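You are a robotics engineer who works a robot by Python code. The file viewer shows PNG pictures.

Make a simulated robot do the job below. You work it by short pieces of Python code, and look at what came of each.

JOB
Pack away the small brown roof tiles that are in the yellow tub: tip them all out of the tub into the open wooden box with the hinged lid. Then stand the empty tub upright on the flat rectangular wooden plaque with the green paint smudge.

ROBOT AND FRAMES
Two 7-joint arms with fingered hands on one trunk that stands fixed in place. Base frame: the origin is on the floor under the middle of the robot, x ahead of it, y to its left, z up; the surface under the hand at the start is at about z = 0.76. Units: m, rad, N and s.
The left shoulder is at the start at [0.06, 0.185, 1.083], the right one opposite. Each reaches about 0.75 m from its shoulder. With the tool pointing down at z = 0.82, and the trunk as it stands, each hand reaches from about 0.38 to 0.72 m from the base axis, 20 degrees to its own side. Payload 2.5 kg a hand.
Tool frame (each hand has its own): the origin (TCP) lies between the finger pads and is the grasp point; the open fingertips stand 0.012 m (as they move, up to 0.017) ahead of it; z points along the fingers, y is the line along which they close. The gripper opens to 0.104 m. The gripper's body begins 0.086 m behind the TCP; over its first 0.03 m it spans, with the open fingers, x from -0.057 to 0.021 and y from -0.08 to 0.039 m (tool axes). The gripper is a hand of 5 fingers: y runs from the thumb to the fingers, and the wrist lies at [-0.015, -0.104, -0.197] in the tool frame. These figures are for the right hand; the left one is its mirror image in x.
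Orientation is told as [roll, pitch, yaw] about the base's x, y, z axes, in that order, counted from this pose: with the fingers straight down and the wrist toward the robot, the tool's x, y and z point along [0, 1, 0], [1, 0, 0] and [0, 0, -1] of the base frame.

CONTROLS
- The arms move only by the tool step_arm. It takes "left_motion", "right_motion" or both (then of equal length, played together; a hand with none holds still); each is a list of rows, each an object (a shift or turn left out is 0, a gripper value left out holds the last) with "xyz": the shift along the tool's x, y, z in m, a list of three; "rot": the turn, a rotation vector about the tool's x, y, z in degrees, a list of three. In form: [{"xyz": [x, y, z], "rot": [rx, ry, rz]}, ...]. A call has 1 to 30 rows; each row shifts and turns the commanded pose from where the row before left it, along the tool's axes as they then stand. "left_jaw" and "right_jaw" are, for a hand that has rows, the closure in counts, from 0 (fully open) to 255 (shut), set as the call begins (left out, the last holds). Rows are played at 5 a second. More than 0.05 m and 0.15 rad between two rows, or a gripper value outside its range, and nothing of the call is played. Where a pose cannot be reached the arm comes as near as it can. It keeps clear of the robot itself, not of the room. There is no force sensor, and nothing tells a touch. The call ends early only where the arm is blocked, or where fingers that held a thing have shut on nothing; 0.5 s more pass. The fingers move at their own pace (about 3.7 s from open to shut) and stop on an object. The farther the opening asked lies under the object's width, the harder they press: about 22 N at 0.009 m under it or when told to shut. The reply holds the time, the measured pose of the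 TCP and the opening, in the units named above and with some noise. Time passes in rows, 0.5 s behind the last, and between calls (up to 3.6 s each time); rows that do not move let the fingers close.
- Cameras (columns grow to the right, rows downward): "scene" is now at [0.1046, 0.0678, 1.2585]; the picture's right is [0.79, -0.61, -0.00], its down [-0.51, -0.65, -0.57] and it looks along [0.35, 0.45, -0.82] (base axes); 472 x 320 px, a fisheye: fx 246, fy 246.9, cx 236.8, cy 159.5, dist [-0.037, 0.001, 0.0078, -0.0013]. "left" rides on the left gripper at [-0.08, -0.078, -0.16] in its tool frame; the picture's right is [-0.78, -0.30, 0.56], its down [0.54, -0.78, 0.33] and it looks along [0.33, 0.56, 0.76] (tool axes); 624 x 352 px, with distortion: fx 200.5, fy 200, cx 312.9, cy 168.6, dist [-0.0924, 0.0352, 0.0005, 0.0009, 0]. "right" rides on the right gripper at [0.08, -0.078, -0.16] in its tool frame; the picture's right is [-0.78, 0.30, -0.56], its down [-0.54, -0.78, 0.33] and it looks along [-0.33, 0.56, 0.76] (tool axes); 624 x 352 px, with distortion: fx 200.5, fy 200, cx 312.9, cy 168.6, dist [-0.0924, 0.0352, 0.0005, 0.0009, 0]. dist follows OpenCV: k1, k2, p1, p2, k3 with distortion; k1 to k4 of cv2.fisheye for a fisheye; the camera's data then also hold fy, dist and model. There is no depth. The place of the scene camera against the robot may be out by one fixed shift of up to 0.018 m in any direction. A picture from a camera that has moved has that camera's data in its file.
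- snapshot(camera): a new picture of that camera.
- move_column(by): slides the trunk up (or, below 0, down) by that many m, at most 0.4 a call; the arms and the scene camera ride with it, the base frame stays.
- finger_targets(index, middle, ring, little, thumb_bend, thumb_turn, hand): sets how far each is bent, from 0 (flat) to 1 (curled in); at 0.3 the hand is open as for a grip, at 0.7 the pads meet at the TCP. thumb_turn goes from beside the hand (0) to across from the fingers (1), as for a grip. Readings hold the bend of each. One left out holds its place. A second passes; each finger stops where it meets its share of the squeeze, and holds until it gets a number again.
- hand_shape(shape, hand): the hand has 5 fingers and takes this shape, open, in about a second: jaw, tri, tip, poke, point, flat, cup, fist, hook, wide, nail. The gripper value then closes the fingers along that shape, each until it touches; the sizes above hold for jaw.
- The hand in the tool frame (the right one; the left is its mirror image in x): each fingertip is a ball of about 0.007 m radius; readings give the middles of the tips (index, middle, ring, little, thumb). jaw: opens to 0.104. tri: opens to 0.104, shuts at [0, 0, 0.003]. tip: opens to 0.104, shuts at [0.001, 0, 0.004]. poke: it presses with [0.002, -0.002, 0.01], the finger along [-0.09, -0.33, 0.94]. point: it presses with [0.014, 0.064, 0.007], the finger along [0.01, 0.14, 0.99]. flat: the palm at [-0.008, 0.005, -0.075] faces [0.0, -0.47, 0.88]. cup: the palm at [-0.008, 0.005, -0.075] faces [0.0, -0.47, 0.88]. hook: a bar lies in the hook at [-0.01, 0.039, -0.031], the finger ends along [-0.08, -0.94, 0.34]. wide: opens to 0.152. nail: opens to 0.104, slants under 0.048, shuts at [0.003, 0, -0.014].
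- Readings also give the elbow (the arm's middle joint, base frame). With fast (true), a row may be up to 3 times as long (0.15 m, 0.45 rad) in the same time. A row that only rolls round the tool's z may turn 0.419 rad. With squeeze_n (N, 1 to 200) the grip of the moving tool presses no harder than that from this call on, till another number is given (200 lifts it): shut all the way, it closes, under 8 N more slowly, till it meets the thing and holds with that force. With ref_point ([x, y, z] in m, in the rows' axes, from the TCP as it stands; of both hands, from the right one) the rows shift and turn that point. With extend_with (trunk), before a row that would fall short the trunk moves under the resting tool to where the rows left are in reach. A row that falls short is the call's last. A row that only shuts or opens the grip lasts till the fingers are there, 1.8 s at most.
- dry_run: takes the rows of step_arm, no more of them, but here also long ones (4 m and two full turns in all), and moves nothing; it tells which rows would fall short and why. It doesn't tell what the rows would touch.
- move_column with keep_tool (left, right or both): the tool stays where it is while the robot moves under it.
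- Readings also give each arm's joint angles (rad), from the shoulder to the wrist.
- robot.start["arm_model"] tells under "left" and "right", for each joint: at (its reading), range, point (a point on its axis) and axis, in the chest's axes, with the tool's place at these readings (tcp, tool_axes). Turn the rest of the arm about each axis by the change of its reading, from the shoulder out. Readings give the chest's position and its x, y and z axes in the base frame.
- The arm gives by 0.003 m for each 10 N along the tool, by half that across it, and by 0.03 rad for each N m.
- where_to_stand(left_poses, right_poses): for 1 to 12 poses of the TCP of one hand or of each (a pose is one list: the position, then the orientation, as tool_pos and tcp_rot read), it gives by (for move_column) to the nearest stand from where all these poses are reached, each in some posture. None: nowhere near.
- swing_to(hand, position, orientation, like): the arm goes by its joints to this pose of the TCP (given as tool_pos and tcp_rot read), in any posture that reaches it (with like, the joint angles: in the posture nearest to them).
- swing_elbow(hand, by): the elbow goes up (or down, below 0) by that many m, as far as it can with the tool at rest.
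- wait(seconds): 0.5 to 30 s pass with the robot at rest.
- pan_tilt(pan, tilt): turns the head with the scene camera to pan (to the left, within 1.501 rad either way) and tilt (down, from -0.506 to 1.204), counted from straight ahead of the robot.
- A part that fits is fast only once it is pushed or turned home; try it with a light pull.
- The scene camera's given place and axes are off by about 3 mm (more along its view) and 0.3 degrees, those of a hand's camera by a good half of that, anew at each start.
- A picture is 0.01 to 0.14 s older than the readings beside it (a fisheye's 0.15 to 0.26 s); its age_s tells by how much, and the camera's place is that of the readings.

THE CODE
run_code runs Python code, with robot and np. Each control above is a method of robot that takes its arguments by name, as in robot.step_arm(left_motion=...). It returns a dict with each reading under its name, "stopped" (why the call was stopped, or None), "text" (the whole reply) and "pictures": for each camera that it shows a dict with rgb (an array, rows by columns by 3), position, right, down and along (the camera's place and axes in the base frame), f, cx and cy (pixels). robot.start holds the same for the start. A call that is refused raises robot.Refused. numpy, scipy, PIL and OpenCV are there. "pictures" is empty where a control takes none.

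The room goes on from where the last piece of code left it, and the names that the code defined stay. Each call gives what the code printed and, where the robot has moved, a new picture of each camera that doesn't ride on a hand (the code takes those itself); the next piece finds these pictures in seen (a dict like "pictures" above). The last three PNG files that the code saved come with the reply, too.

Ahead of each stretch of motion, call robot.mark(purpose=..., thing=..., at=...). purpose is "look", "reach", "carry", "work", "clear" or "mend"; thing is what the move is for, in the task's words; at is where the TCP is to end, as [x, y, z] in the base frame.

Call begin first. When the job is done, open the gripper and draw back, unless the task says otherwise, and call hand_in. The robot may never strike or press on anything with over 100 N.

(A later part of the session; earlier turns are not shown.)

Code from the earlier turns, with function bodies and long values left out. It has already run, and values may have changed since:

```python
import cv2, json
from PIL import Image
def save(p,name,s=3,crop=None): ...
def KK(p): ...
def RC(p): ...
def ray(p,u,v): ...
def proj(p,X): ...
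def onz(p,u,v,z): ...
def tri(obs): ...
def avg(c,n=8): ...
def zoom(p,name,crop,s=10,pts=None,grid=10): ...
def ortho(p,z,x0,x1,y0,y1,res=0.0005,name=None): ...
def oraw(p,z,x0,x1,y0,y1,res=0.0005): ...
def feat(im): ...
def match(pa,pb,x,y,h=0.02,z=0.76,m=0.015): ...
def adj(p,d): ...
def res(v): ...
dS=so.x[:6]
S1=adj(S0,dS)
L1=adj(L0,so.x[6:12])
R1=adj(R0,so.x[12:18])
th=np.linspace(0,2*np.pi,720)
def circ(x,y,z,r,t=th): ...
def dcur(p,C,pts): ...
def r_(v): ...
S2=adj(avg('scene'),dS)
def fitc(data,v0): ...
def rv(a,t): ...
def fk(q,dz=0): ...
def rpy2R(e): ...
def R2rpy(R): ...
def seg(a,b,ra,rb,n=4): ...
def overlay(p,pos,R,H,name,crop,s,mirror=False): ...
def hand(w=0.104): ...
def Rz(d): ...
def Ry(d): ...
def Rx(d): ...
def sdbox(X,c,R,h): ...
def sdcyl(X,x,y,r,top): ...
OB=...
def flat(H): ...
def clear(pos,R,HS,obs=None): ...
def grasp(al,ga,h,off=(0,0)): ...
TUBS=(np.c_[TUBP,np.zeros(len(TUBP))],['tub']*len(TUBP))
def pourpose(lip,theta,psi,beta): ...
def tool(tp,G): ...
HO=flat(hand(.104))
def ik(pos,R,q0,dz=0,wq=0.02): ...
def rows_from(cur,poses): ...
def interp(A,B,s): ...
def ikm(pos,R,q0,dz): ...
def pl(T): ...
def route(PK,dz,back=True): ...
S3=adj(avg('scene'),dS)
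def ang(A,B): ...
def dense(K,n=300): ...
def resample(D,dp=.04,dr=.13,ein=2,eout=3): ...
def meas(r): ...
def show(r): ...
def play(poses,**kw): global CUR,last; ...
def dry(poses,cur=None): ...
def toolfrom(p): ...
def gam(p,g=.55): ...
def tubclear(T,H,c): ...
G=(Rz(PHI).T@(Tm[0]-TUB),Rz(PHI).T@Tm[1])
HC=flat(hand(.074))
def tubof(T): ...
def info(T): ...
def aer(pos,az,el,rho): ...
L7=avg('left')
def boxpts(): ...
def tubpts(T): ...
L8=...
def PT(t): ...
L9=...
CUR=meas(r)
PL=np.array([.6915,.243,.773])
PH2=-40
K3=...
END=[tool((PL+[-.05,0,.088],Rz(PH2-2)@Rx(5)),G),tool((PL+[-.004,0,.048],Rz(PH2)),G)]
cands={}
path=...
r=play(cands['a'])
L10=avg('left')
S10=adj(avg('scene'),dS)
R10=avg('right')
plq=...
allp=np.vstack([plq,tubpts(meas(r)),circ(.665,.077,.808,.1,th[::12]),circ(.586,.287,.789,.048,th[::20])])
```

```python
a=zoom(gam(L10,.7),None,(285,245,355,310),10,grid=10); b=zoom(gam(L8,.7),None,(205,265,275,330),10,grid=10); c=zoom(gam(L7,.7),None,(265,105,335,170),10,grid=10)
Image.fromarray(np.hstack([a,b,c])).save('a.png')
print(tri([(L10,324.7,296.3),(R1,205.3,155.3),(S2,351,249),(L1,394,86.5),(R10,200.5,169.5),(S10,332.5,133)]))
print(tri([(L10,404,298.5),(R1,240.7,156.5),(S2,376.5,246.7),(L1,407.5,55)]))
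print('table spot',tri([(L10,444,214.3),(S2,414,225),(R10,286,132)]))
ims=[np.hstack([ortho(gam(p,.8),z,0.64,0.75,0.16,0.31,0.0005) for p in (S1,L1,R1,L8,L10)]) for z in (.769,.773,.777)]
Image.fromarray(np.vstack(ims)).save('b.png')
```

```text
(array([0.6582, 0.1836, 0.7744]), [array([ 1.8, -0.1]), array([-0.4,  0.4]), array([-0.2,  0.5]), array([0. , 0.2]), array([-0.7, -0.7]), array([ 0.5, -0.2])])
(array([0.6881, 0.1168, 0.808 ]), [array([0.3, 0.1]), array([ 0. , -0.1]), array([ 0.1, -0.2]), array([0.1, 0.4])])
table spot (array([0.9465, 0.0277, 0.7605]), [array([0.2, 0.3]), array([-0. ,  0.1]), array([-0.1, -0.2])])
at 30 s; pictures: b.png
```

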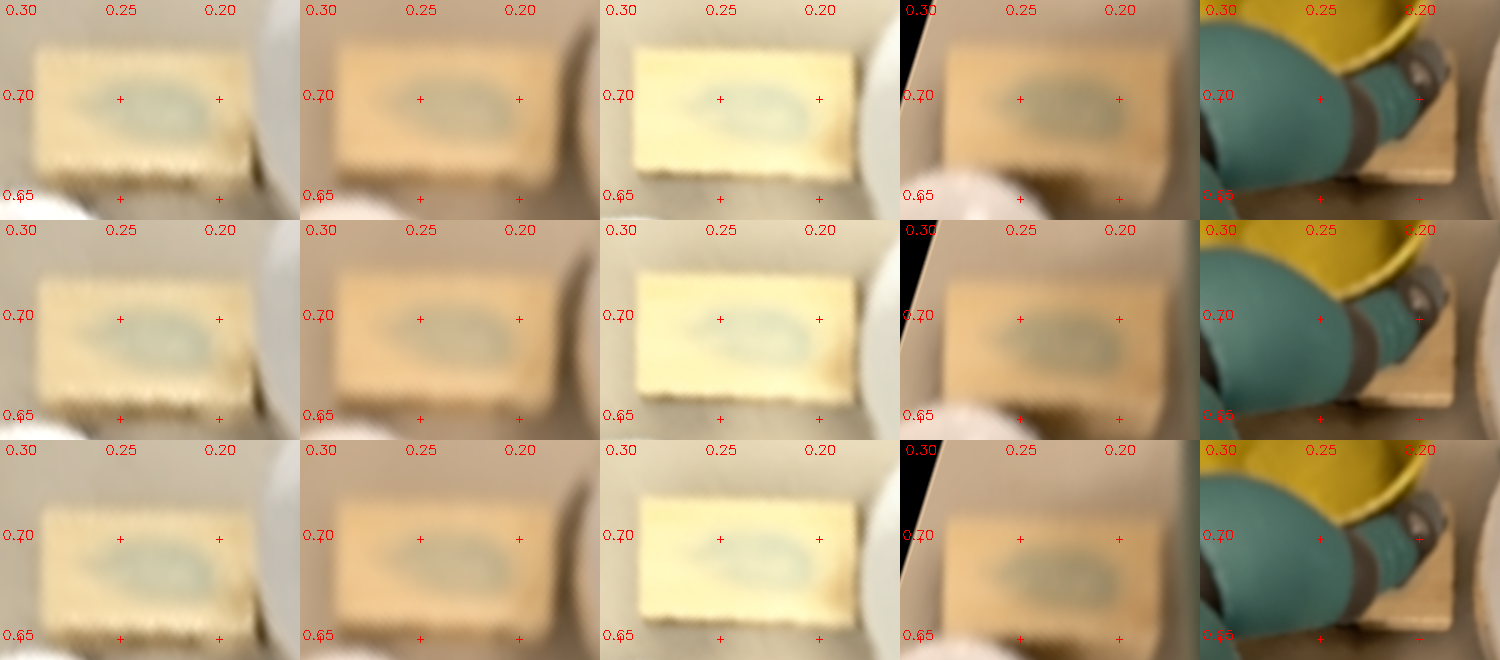

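```python
CUR=meas(r)
PL=np.array([.693,.2405,.7702])
TP=tool((PL,Rz(PH2-1)),G)
path=resample(dense([CUR,tool((PL+[-.001,0,.018],Rz(PH2-1)),G),TP]),dp=.016,ein=1,eout=4)
print([T[0].round(4).tolist() for T in path],clear(*TP,HC),clear(*TP,flat(hand(.098)),['tt','bowl','glass','plaque']))
d=dry(path); print(d)
if d.startswith('every'):
    robot.mark(purpose="carry",thing="empty yellow tub onto the wooden plaque with the green paint smudge",at=TP[0].tolist())
    r=play(path)
    robot.snapshot(camera='left'); L11=avg('left'); S11=adj(avg('scene'),dS); R11=avg('right')
    allp=np.vstack([plq,tubpts(meas(r))]); print(info(meas(r)))
    zoom(gam(L11,.8),'a.png',(200,90,480,340),4,allp,grid=20); zoom(S11,'b.png',(280,75,360,145),12); zoom(R11,'c.png',(140,100,240,190),10)
```

```text
[[0.6878, 0.2399, 0.8486], [0.6906, 0.239, 0.834], [0.6919, 0.2387, 0.8222], [0.6926, 0.2387, 0.8133], [0.6929, 0.2387, 0.8074], [0.6929, 0.2387, 0.8044]] (0.0055, 'little', 'plaque') (0.008, 'ring', 'plaque')
every row is in reach
stopped None
time: 31.8
left_tool_pos: [0.6955, 0.2392, 0.8035]
left_tcp_rot: [-0.978, -0.126, 0.854]
left_width: 0.0711
left_shape: jaw
left_bend: [0.42, 0.43, 0.46, 0.46, 0.43, 0.99]
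left_fingertips: [[-0.0055, 0.0439, 0.0038], [0.0106, 0.042, 0.0044], [0.0268, 0.0386, -0.0001], [0.0422, 0.0391, -0.0104], [-0.0006, -0.0446, 0.0025]]
left_joint angles: [0.735, 0.225, -0.257, 0.531, 0.576, -0.049, 0.86]
left_elbow: [0.2516, 0.239, 0.9907]
left joints allow a turn about the tool's z of: [0.0, 0.0]
trunk travel left (down, up): [-0.728, 0.122]
chest position: [0.0055, 0.0005, 1.1726]
err [ 0.0026  0.0005 -0.0009] [-0.12  0.03  0.18]
tcp [0.696 0.239 0.804] th 0 psi 75 b 116 lip [0.706 0.28  0.818] az 4 el -21 (0.0048, 'little', 'plaque') (-0.0038, 'plaque')
at 32 s; pictures: scene, a.png, b.png, c.png
```

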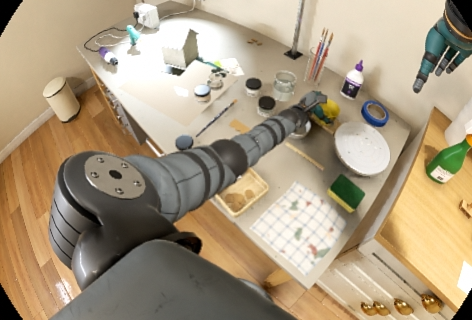

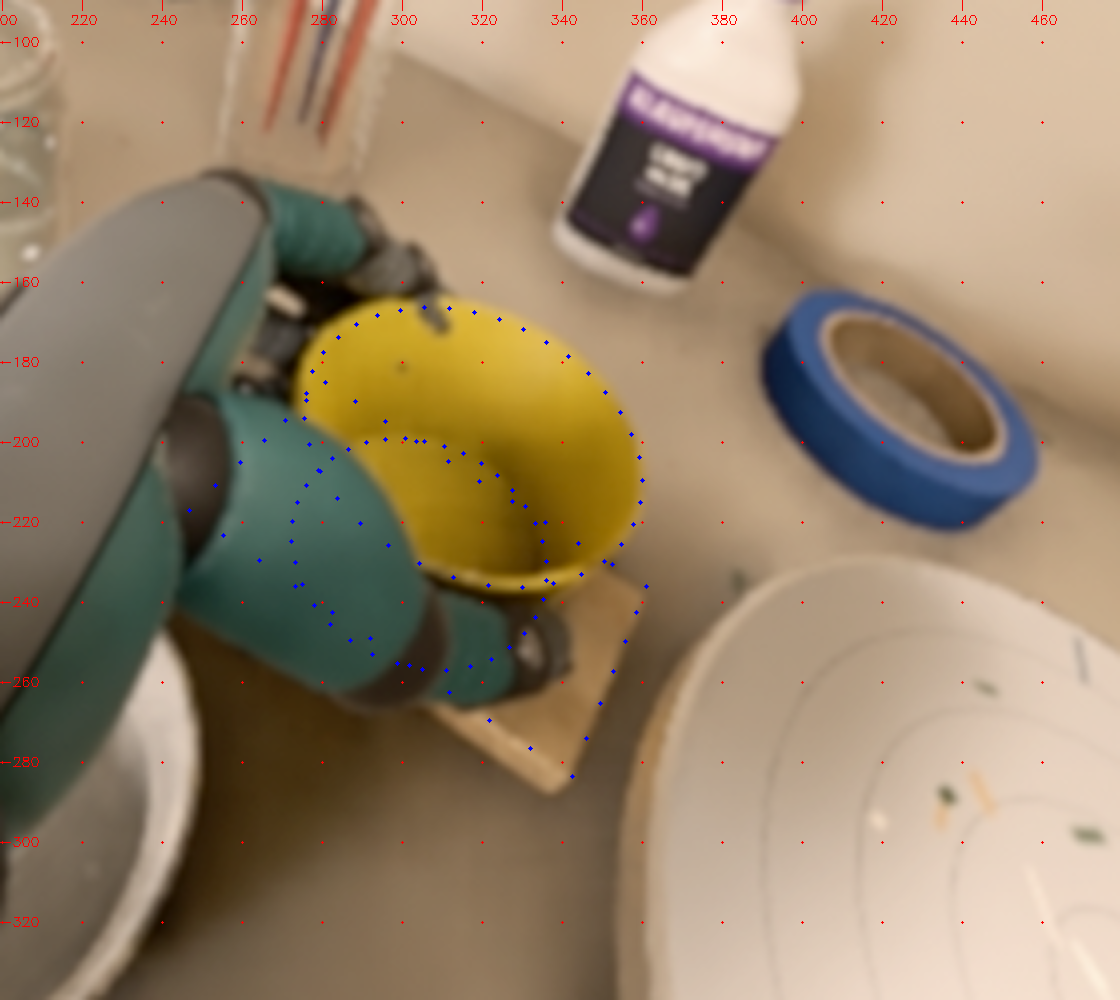

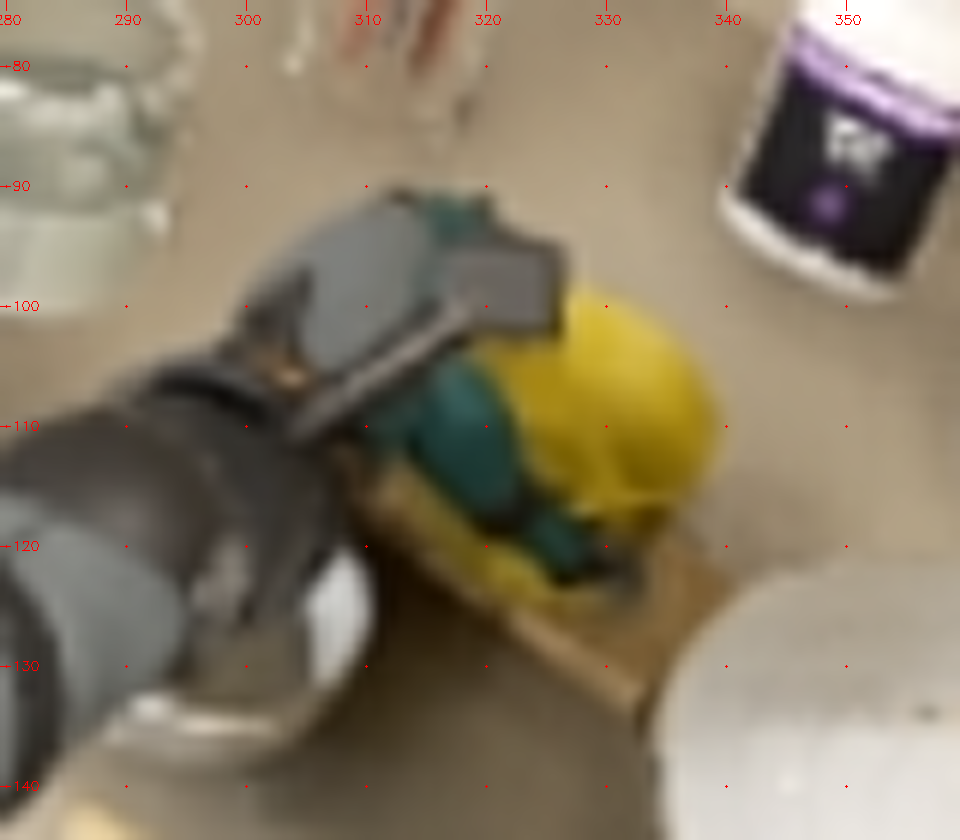

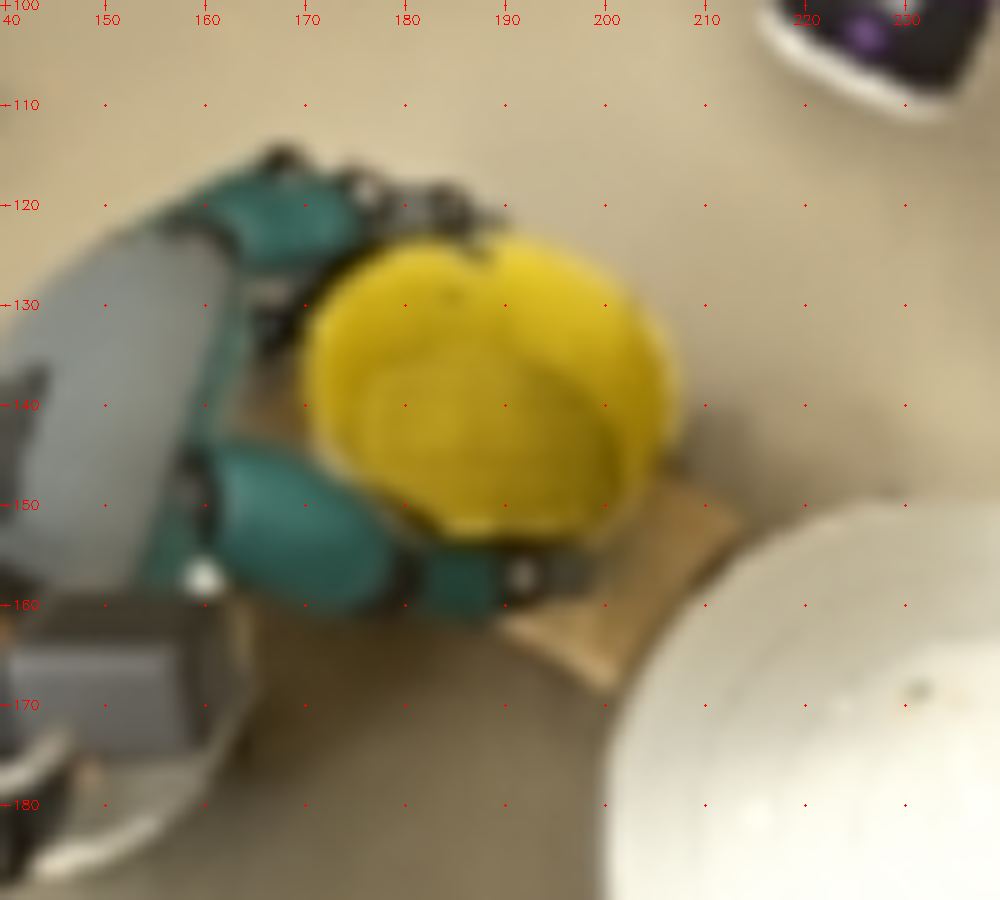

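```python
CUR=meas(r); TC=tubof(CUR)[0]
hdir=Rz(PH2-1)@np.array([1,0,0.])
K4=[CUR,(CUR[0]-.02*hdir+[0,0,.045],CUR[1]),(CUR[0]-.055*hdir+[-.005,0,.105],CUR[1]),(np.array([.50,.43,1.0]),CUR[1])]
path=resample(dense(K4),dp=.035,ein=3,eout=3)
print([(tubclear(T,HO,TC)[0].item(),clear(*T,HO)) for T in path]); d=dry(path); print(d)
robot.mark(purpose="clear",thing="yellow tub",at=path[-1][0].tolist())
r=play([CUR],left_jaw=0)
robot.snapshot(camera='left'); L12=avg('left',3)
zoom(gam(L12,.8),'a.png',(200,90,480,340),4,allp,grid=20)
if d.startswith('every') and r['left_width']>.098:
    r=play(path)
    robot.snapshot(camera='left'); L13=avg('left'); S13=adj(avg('scene'),dS); R13=avg('right')
    save(S13,'b.png',3); save(L13,'c.png',2.5)
```

```text
[(0.0094, (0.0114, 'thumb', 'tt')), (0.0114, (0.0176, 'thumb', 'tt')), (0.0225, (0.0312, 'little', 'glass')), (0.0491, (0.0325, 'little', 'glass')), (0.0776, (0.0459, 'little', 'glass')), (0.1064, (0.0607, 'little', 'glass')), (0.1339, (0.079, 'little', 'glass')), (0.1615, (0.0978, 'ring', 'glass')), (0.1891, (0.1155, 'ring', 'glass')), (0.2163, (0.134, 'ring', 'glass')), (0.2431, (0.1537, 'ring', 'glass')), (0.2629, (0.1519, 'thumb', 'lid')), (0.2759, (0.1507, 'thumb', 'lid')), (0.2824, (0.1505, 'thumb', 'lid'))]
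every row is in reach
stopped None
time: 34.0
left_tool_pos: [0.6963, 0.2387, 0.804]
left_tcp_rot: [-0.976, -0.125, 0.849]
left_width: 0.0982
left_shape: jaw
left_bend: [0.3, 0.3, 0.3, 0.34, 0.34, 0.97]
left_fingertips: [[-0.0063, 0.0587, 0.0038], [0.0111, 0.0584, 0.0042], [0.028, 0.0584, 0.0003], [0.0415, 0.0544, -0.0168], [-0.0004, -0.0598, 0.0002]]
left_joint angles: [0.733, 0.225, -0.257, 0.531, 0.572, -0.051, 0.86]
left_elbow: [0.2516, 0.239, 0.9907]
left joints allow a turn about the tool's z of: [0.0, 0.0]
trunk travel left (down, up): [-0.728, 0.122]
chest position: [0.0061, 0.0006, 1.1731]
err [ 0.0008 -0.0005  0.0005] [ 0.03  0.12 -0.27]
stopped None
time: 37.2
left_tool_pos: [0.5003, 0.4291, 1.0001]
left_tcp_rot: [-0.976, -0.125, 0.849]
left_width: 0.0982
left_shape: jaw
left_bend: [0.3, 0.3, 0.3, 0.32, 0.34, 0.97]
left_fingertips: [[-0.0063, 0.0587, 0.0038], [0.0111, 0.0584, 0.0042], [0.028, 0.0584, 0.0003], [0.0435, 0.0551, -0.0182], [-0.0004, -0.0598, 0.0002]]
left_joint angles: [0.038, 0.663, 0.592, 1.77, 0.963, -0.972, 0.759]
left_elbow: [0.0843, 0.359, 0.9679]
left joints allow a turn about the tool's z of: [1.745, -2.443]
trunk travel left (down, up): [-0.728, 0.122]
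chest position: [0.0044, 0.0027, 1.1719]
err [ 0.0003 -0.0009  0.0001] [ 0.03  0.12 -0.27]
at 37 s; pictures: scene, a.png, b.png, c.png
```

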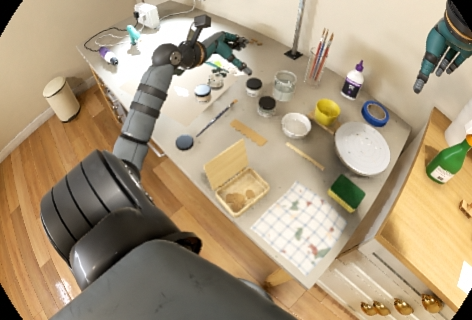

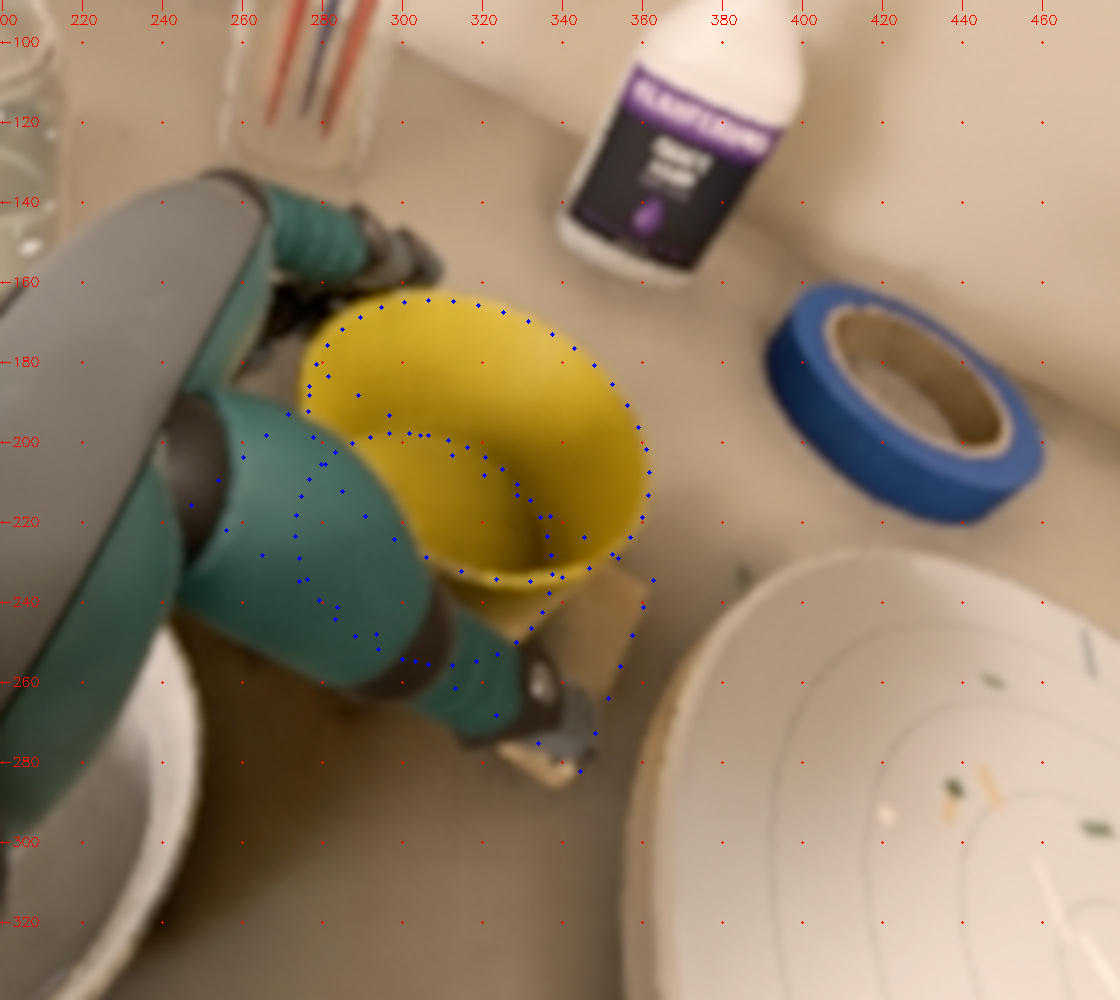

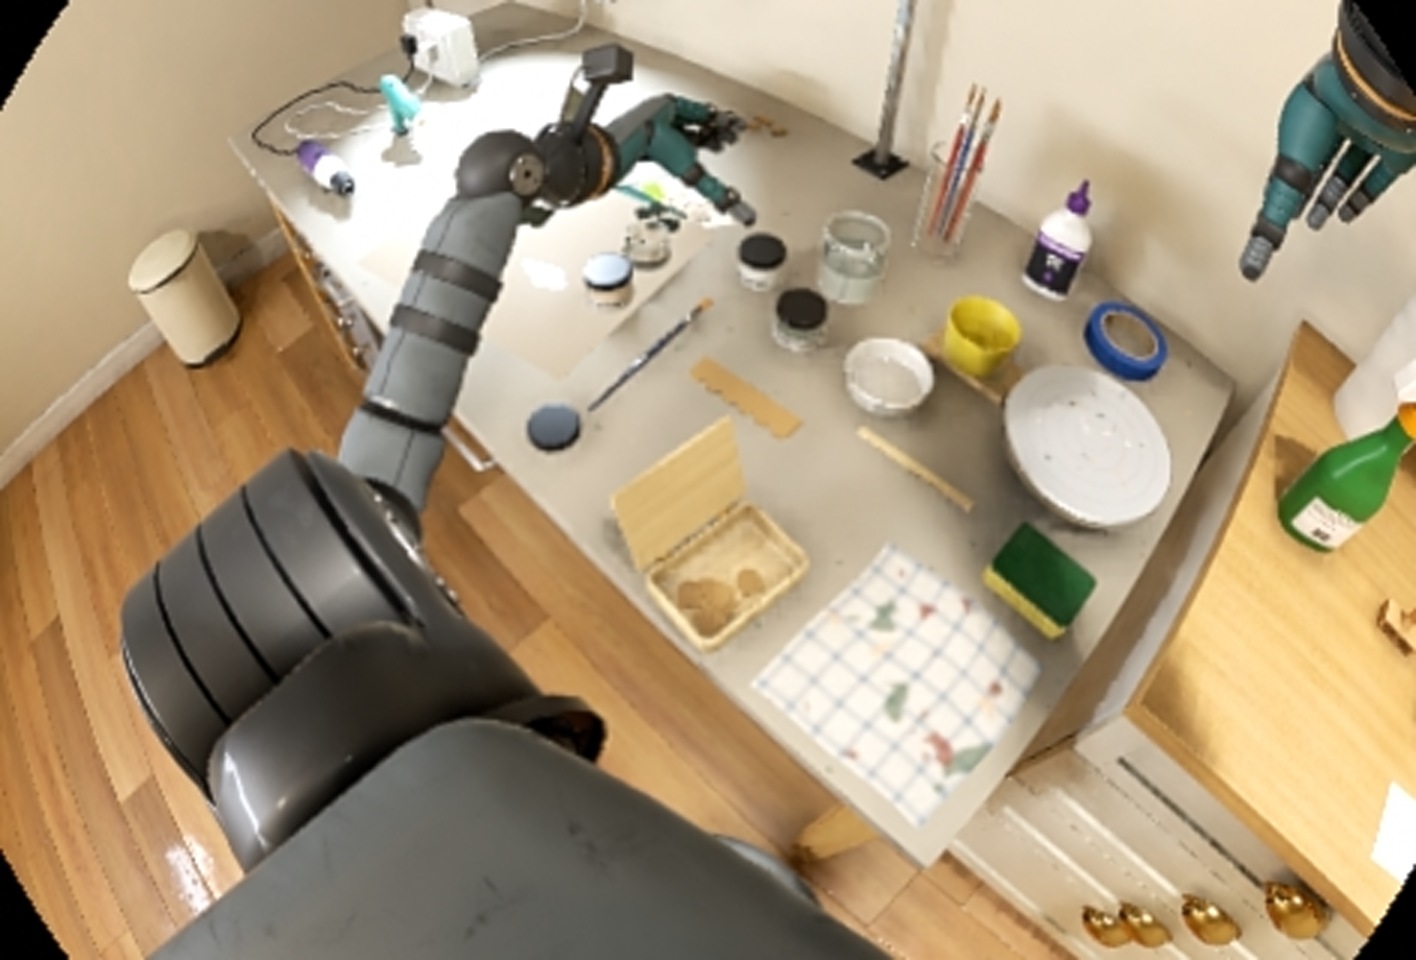

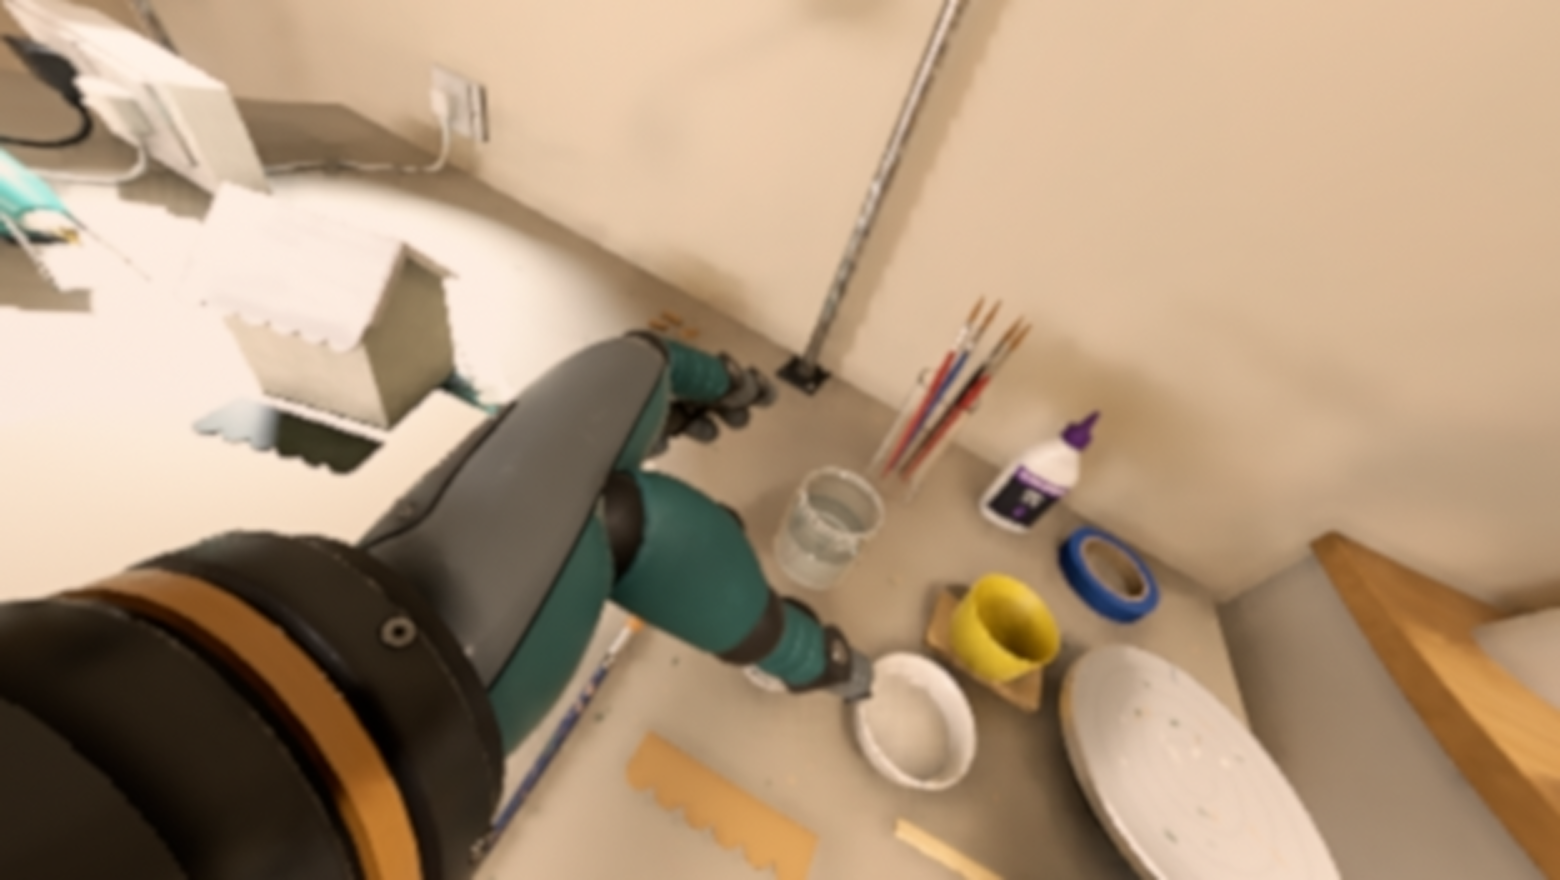

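```python
a=zoom(S3,None,(185,130,290,235),7,grid=1000); b=zoom(S13,None,(185,130,290,235),7,grid=1000)
Image.fromarray(np.hstack([a,b])).save('a.png')
A=S3['rgb'];B=S13['rgb']
w=np.eye(2,3,dtype=np.float32); m=np.zeros(A.shape[:2],np.uint8); m[80:280,200:400]=1
_,w=cv2.findTransformECC(cv2.cvtColor(A,cv2.COLOR_RGB2GRAY),cv2.cvtColor(B,cv2.COLOR_RGB2GRAY),w,cv2.MOTION_AFFINE,(3,50,1e-5),m,3)
Bw=cv2.warpAffine(B,w,A.shape[1::-1],flags=cv2.INTER_CUBIC+cv2.WARP_INVERSE_MAP)
save(np.clip(128+3*(Bw.astype(int)-A),0,255).astype(np.uint8),'b.png',3)
save(R13,'c.png',3.5,(0,60,330,352))
```

```text
at 37 s; pictures: a.png, b.png, c.png
```

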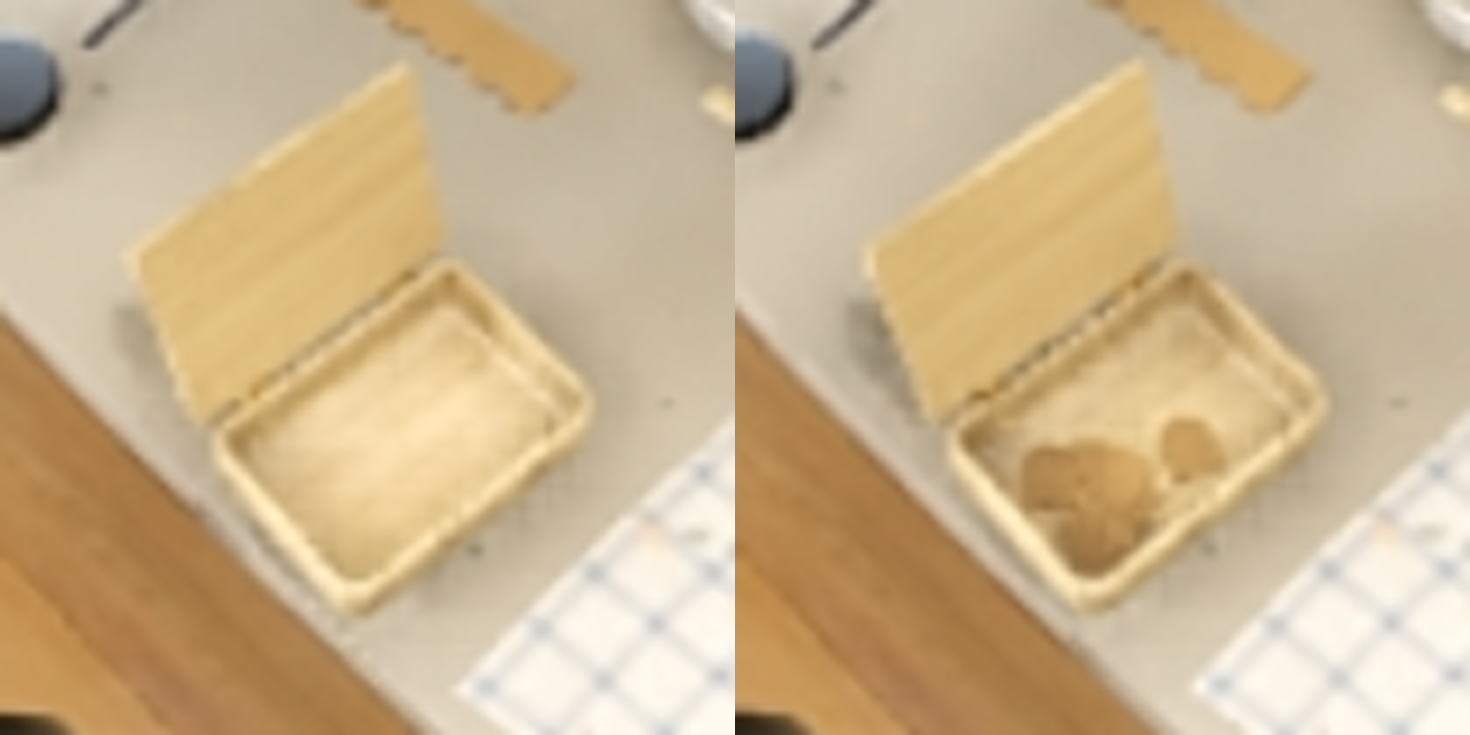

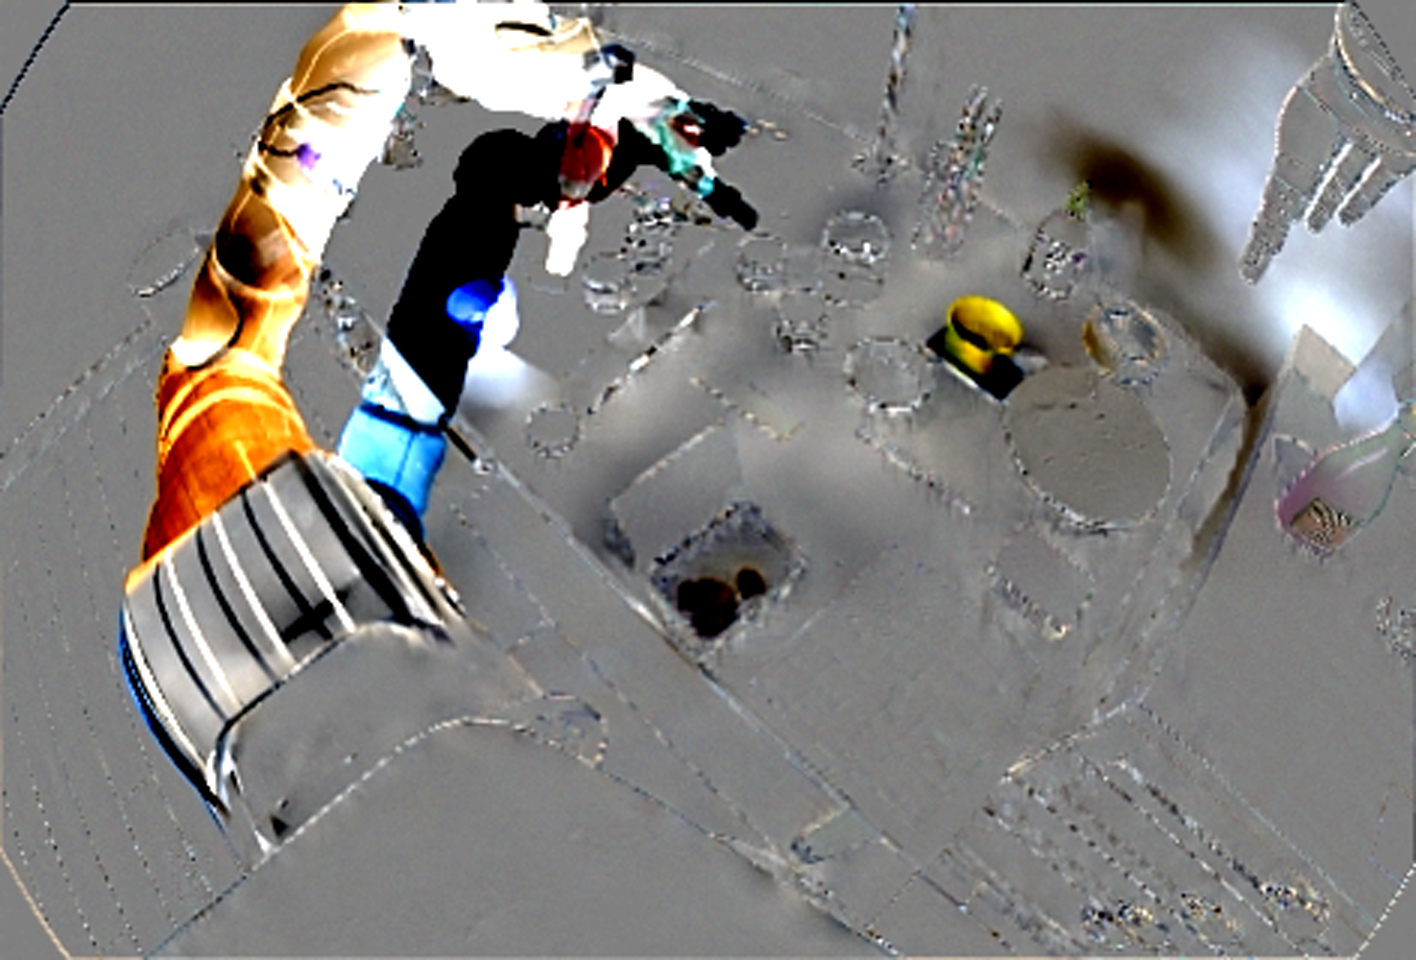

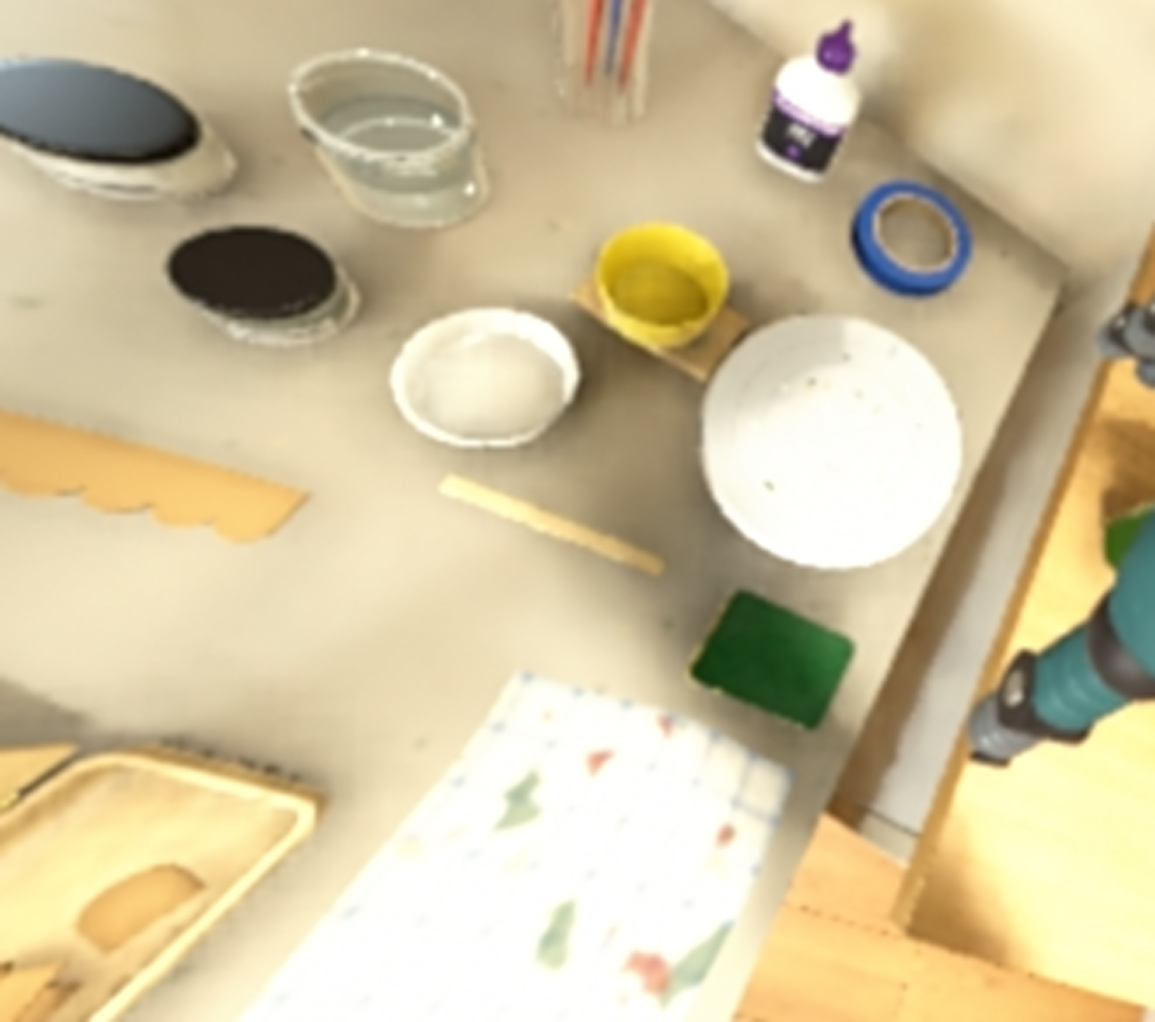

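Request:
hand_in()

```text
Handed in.
```

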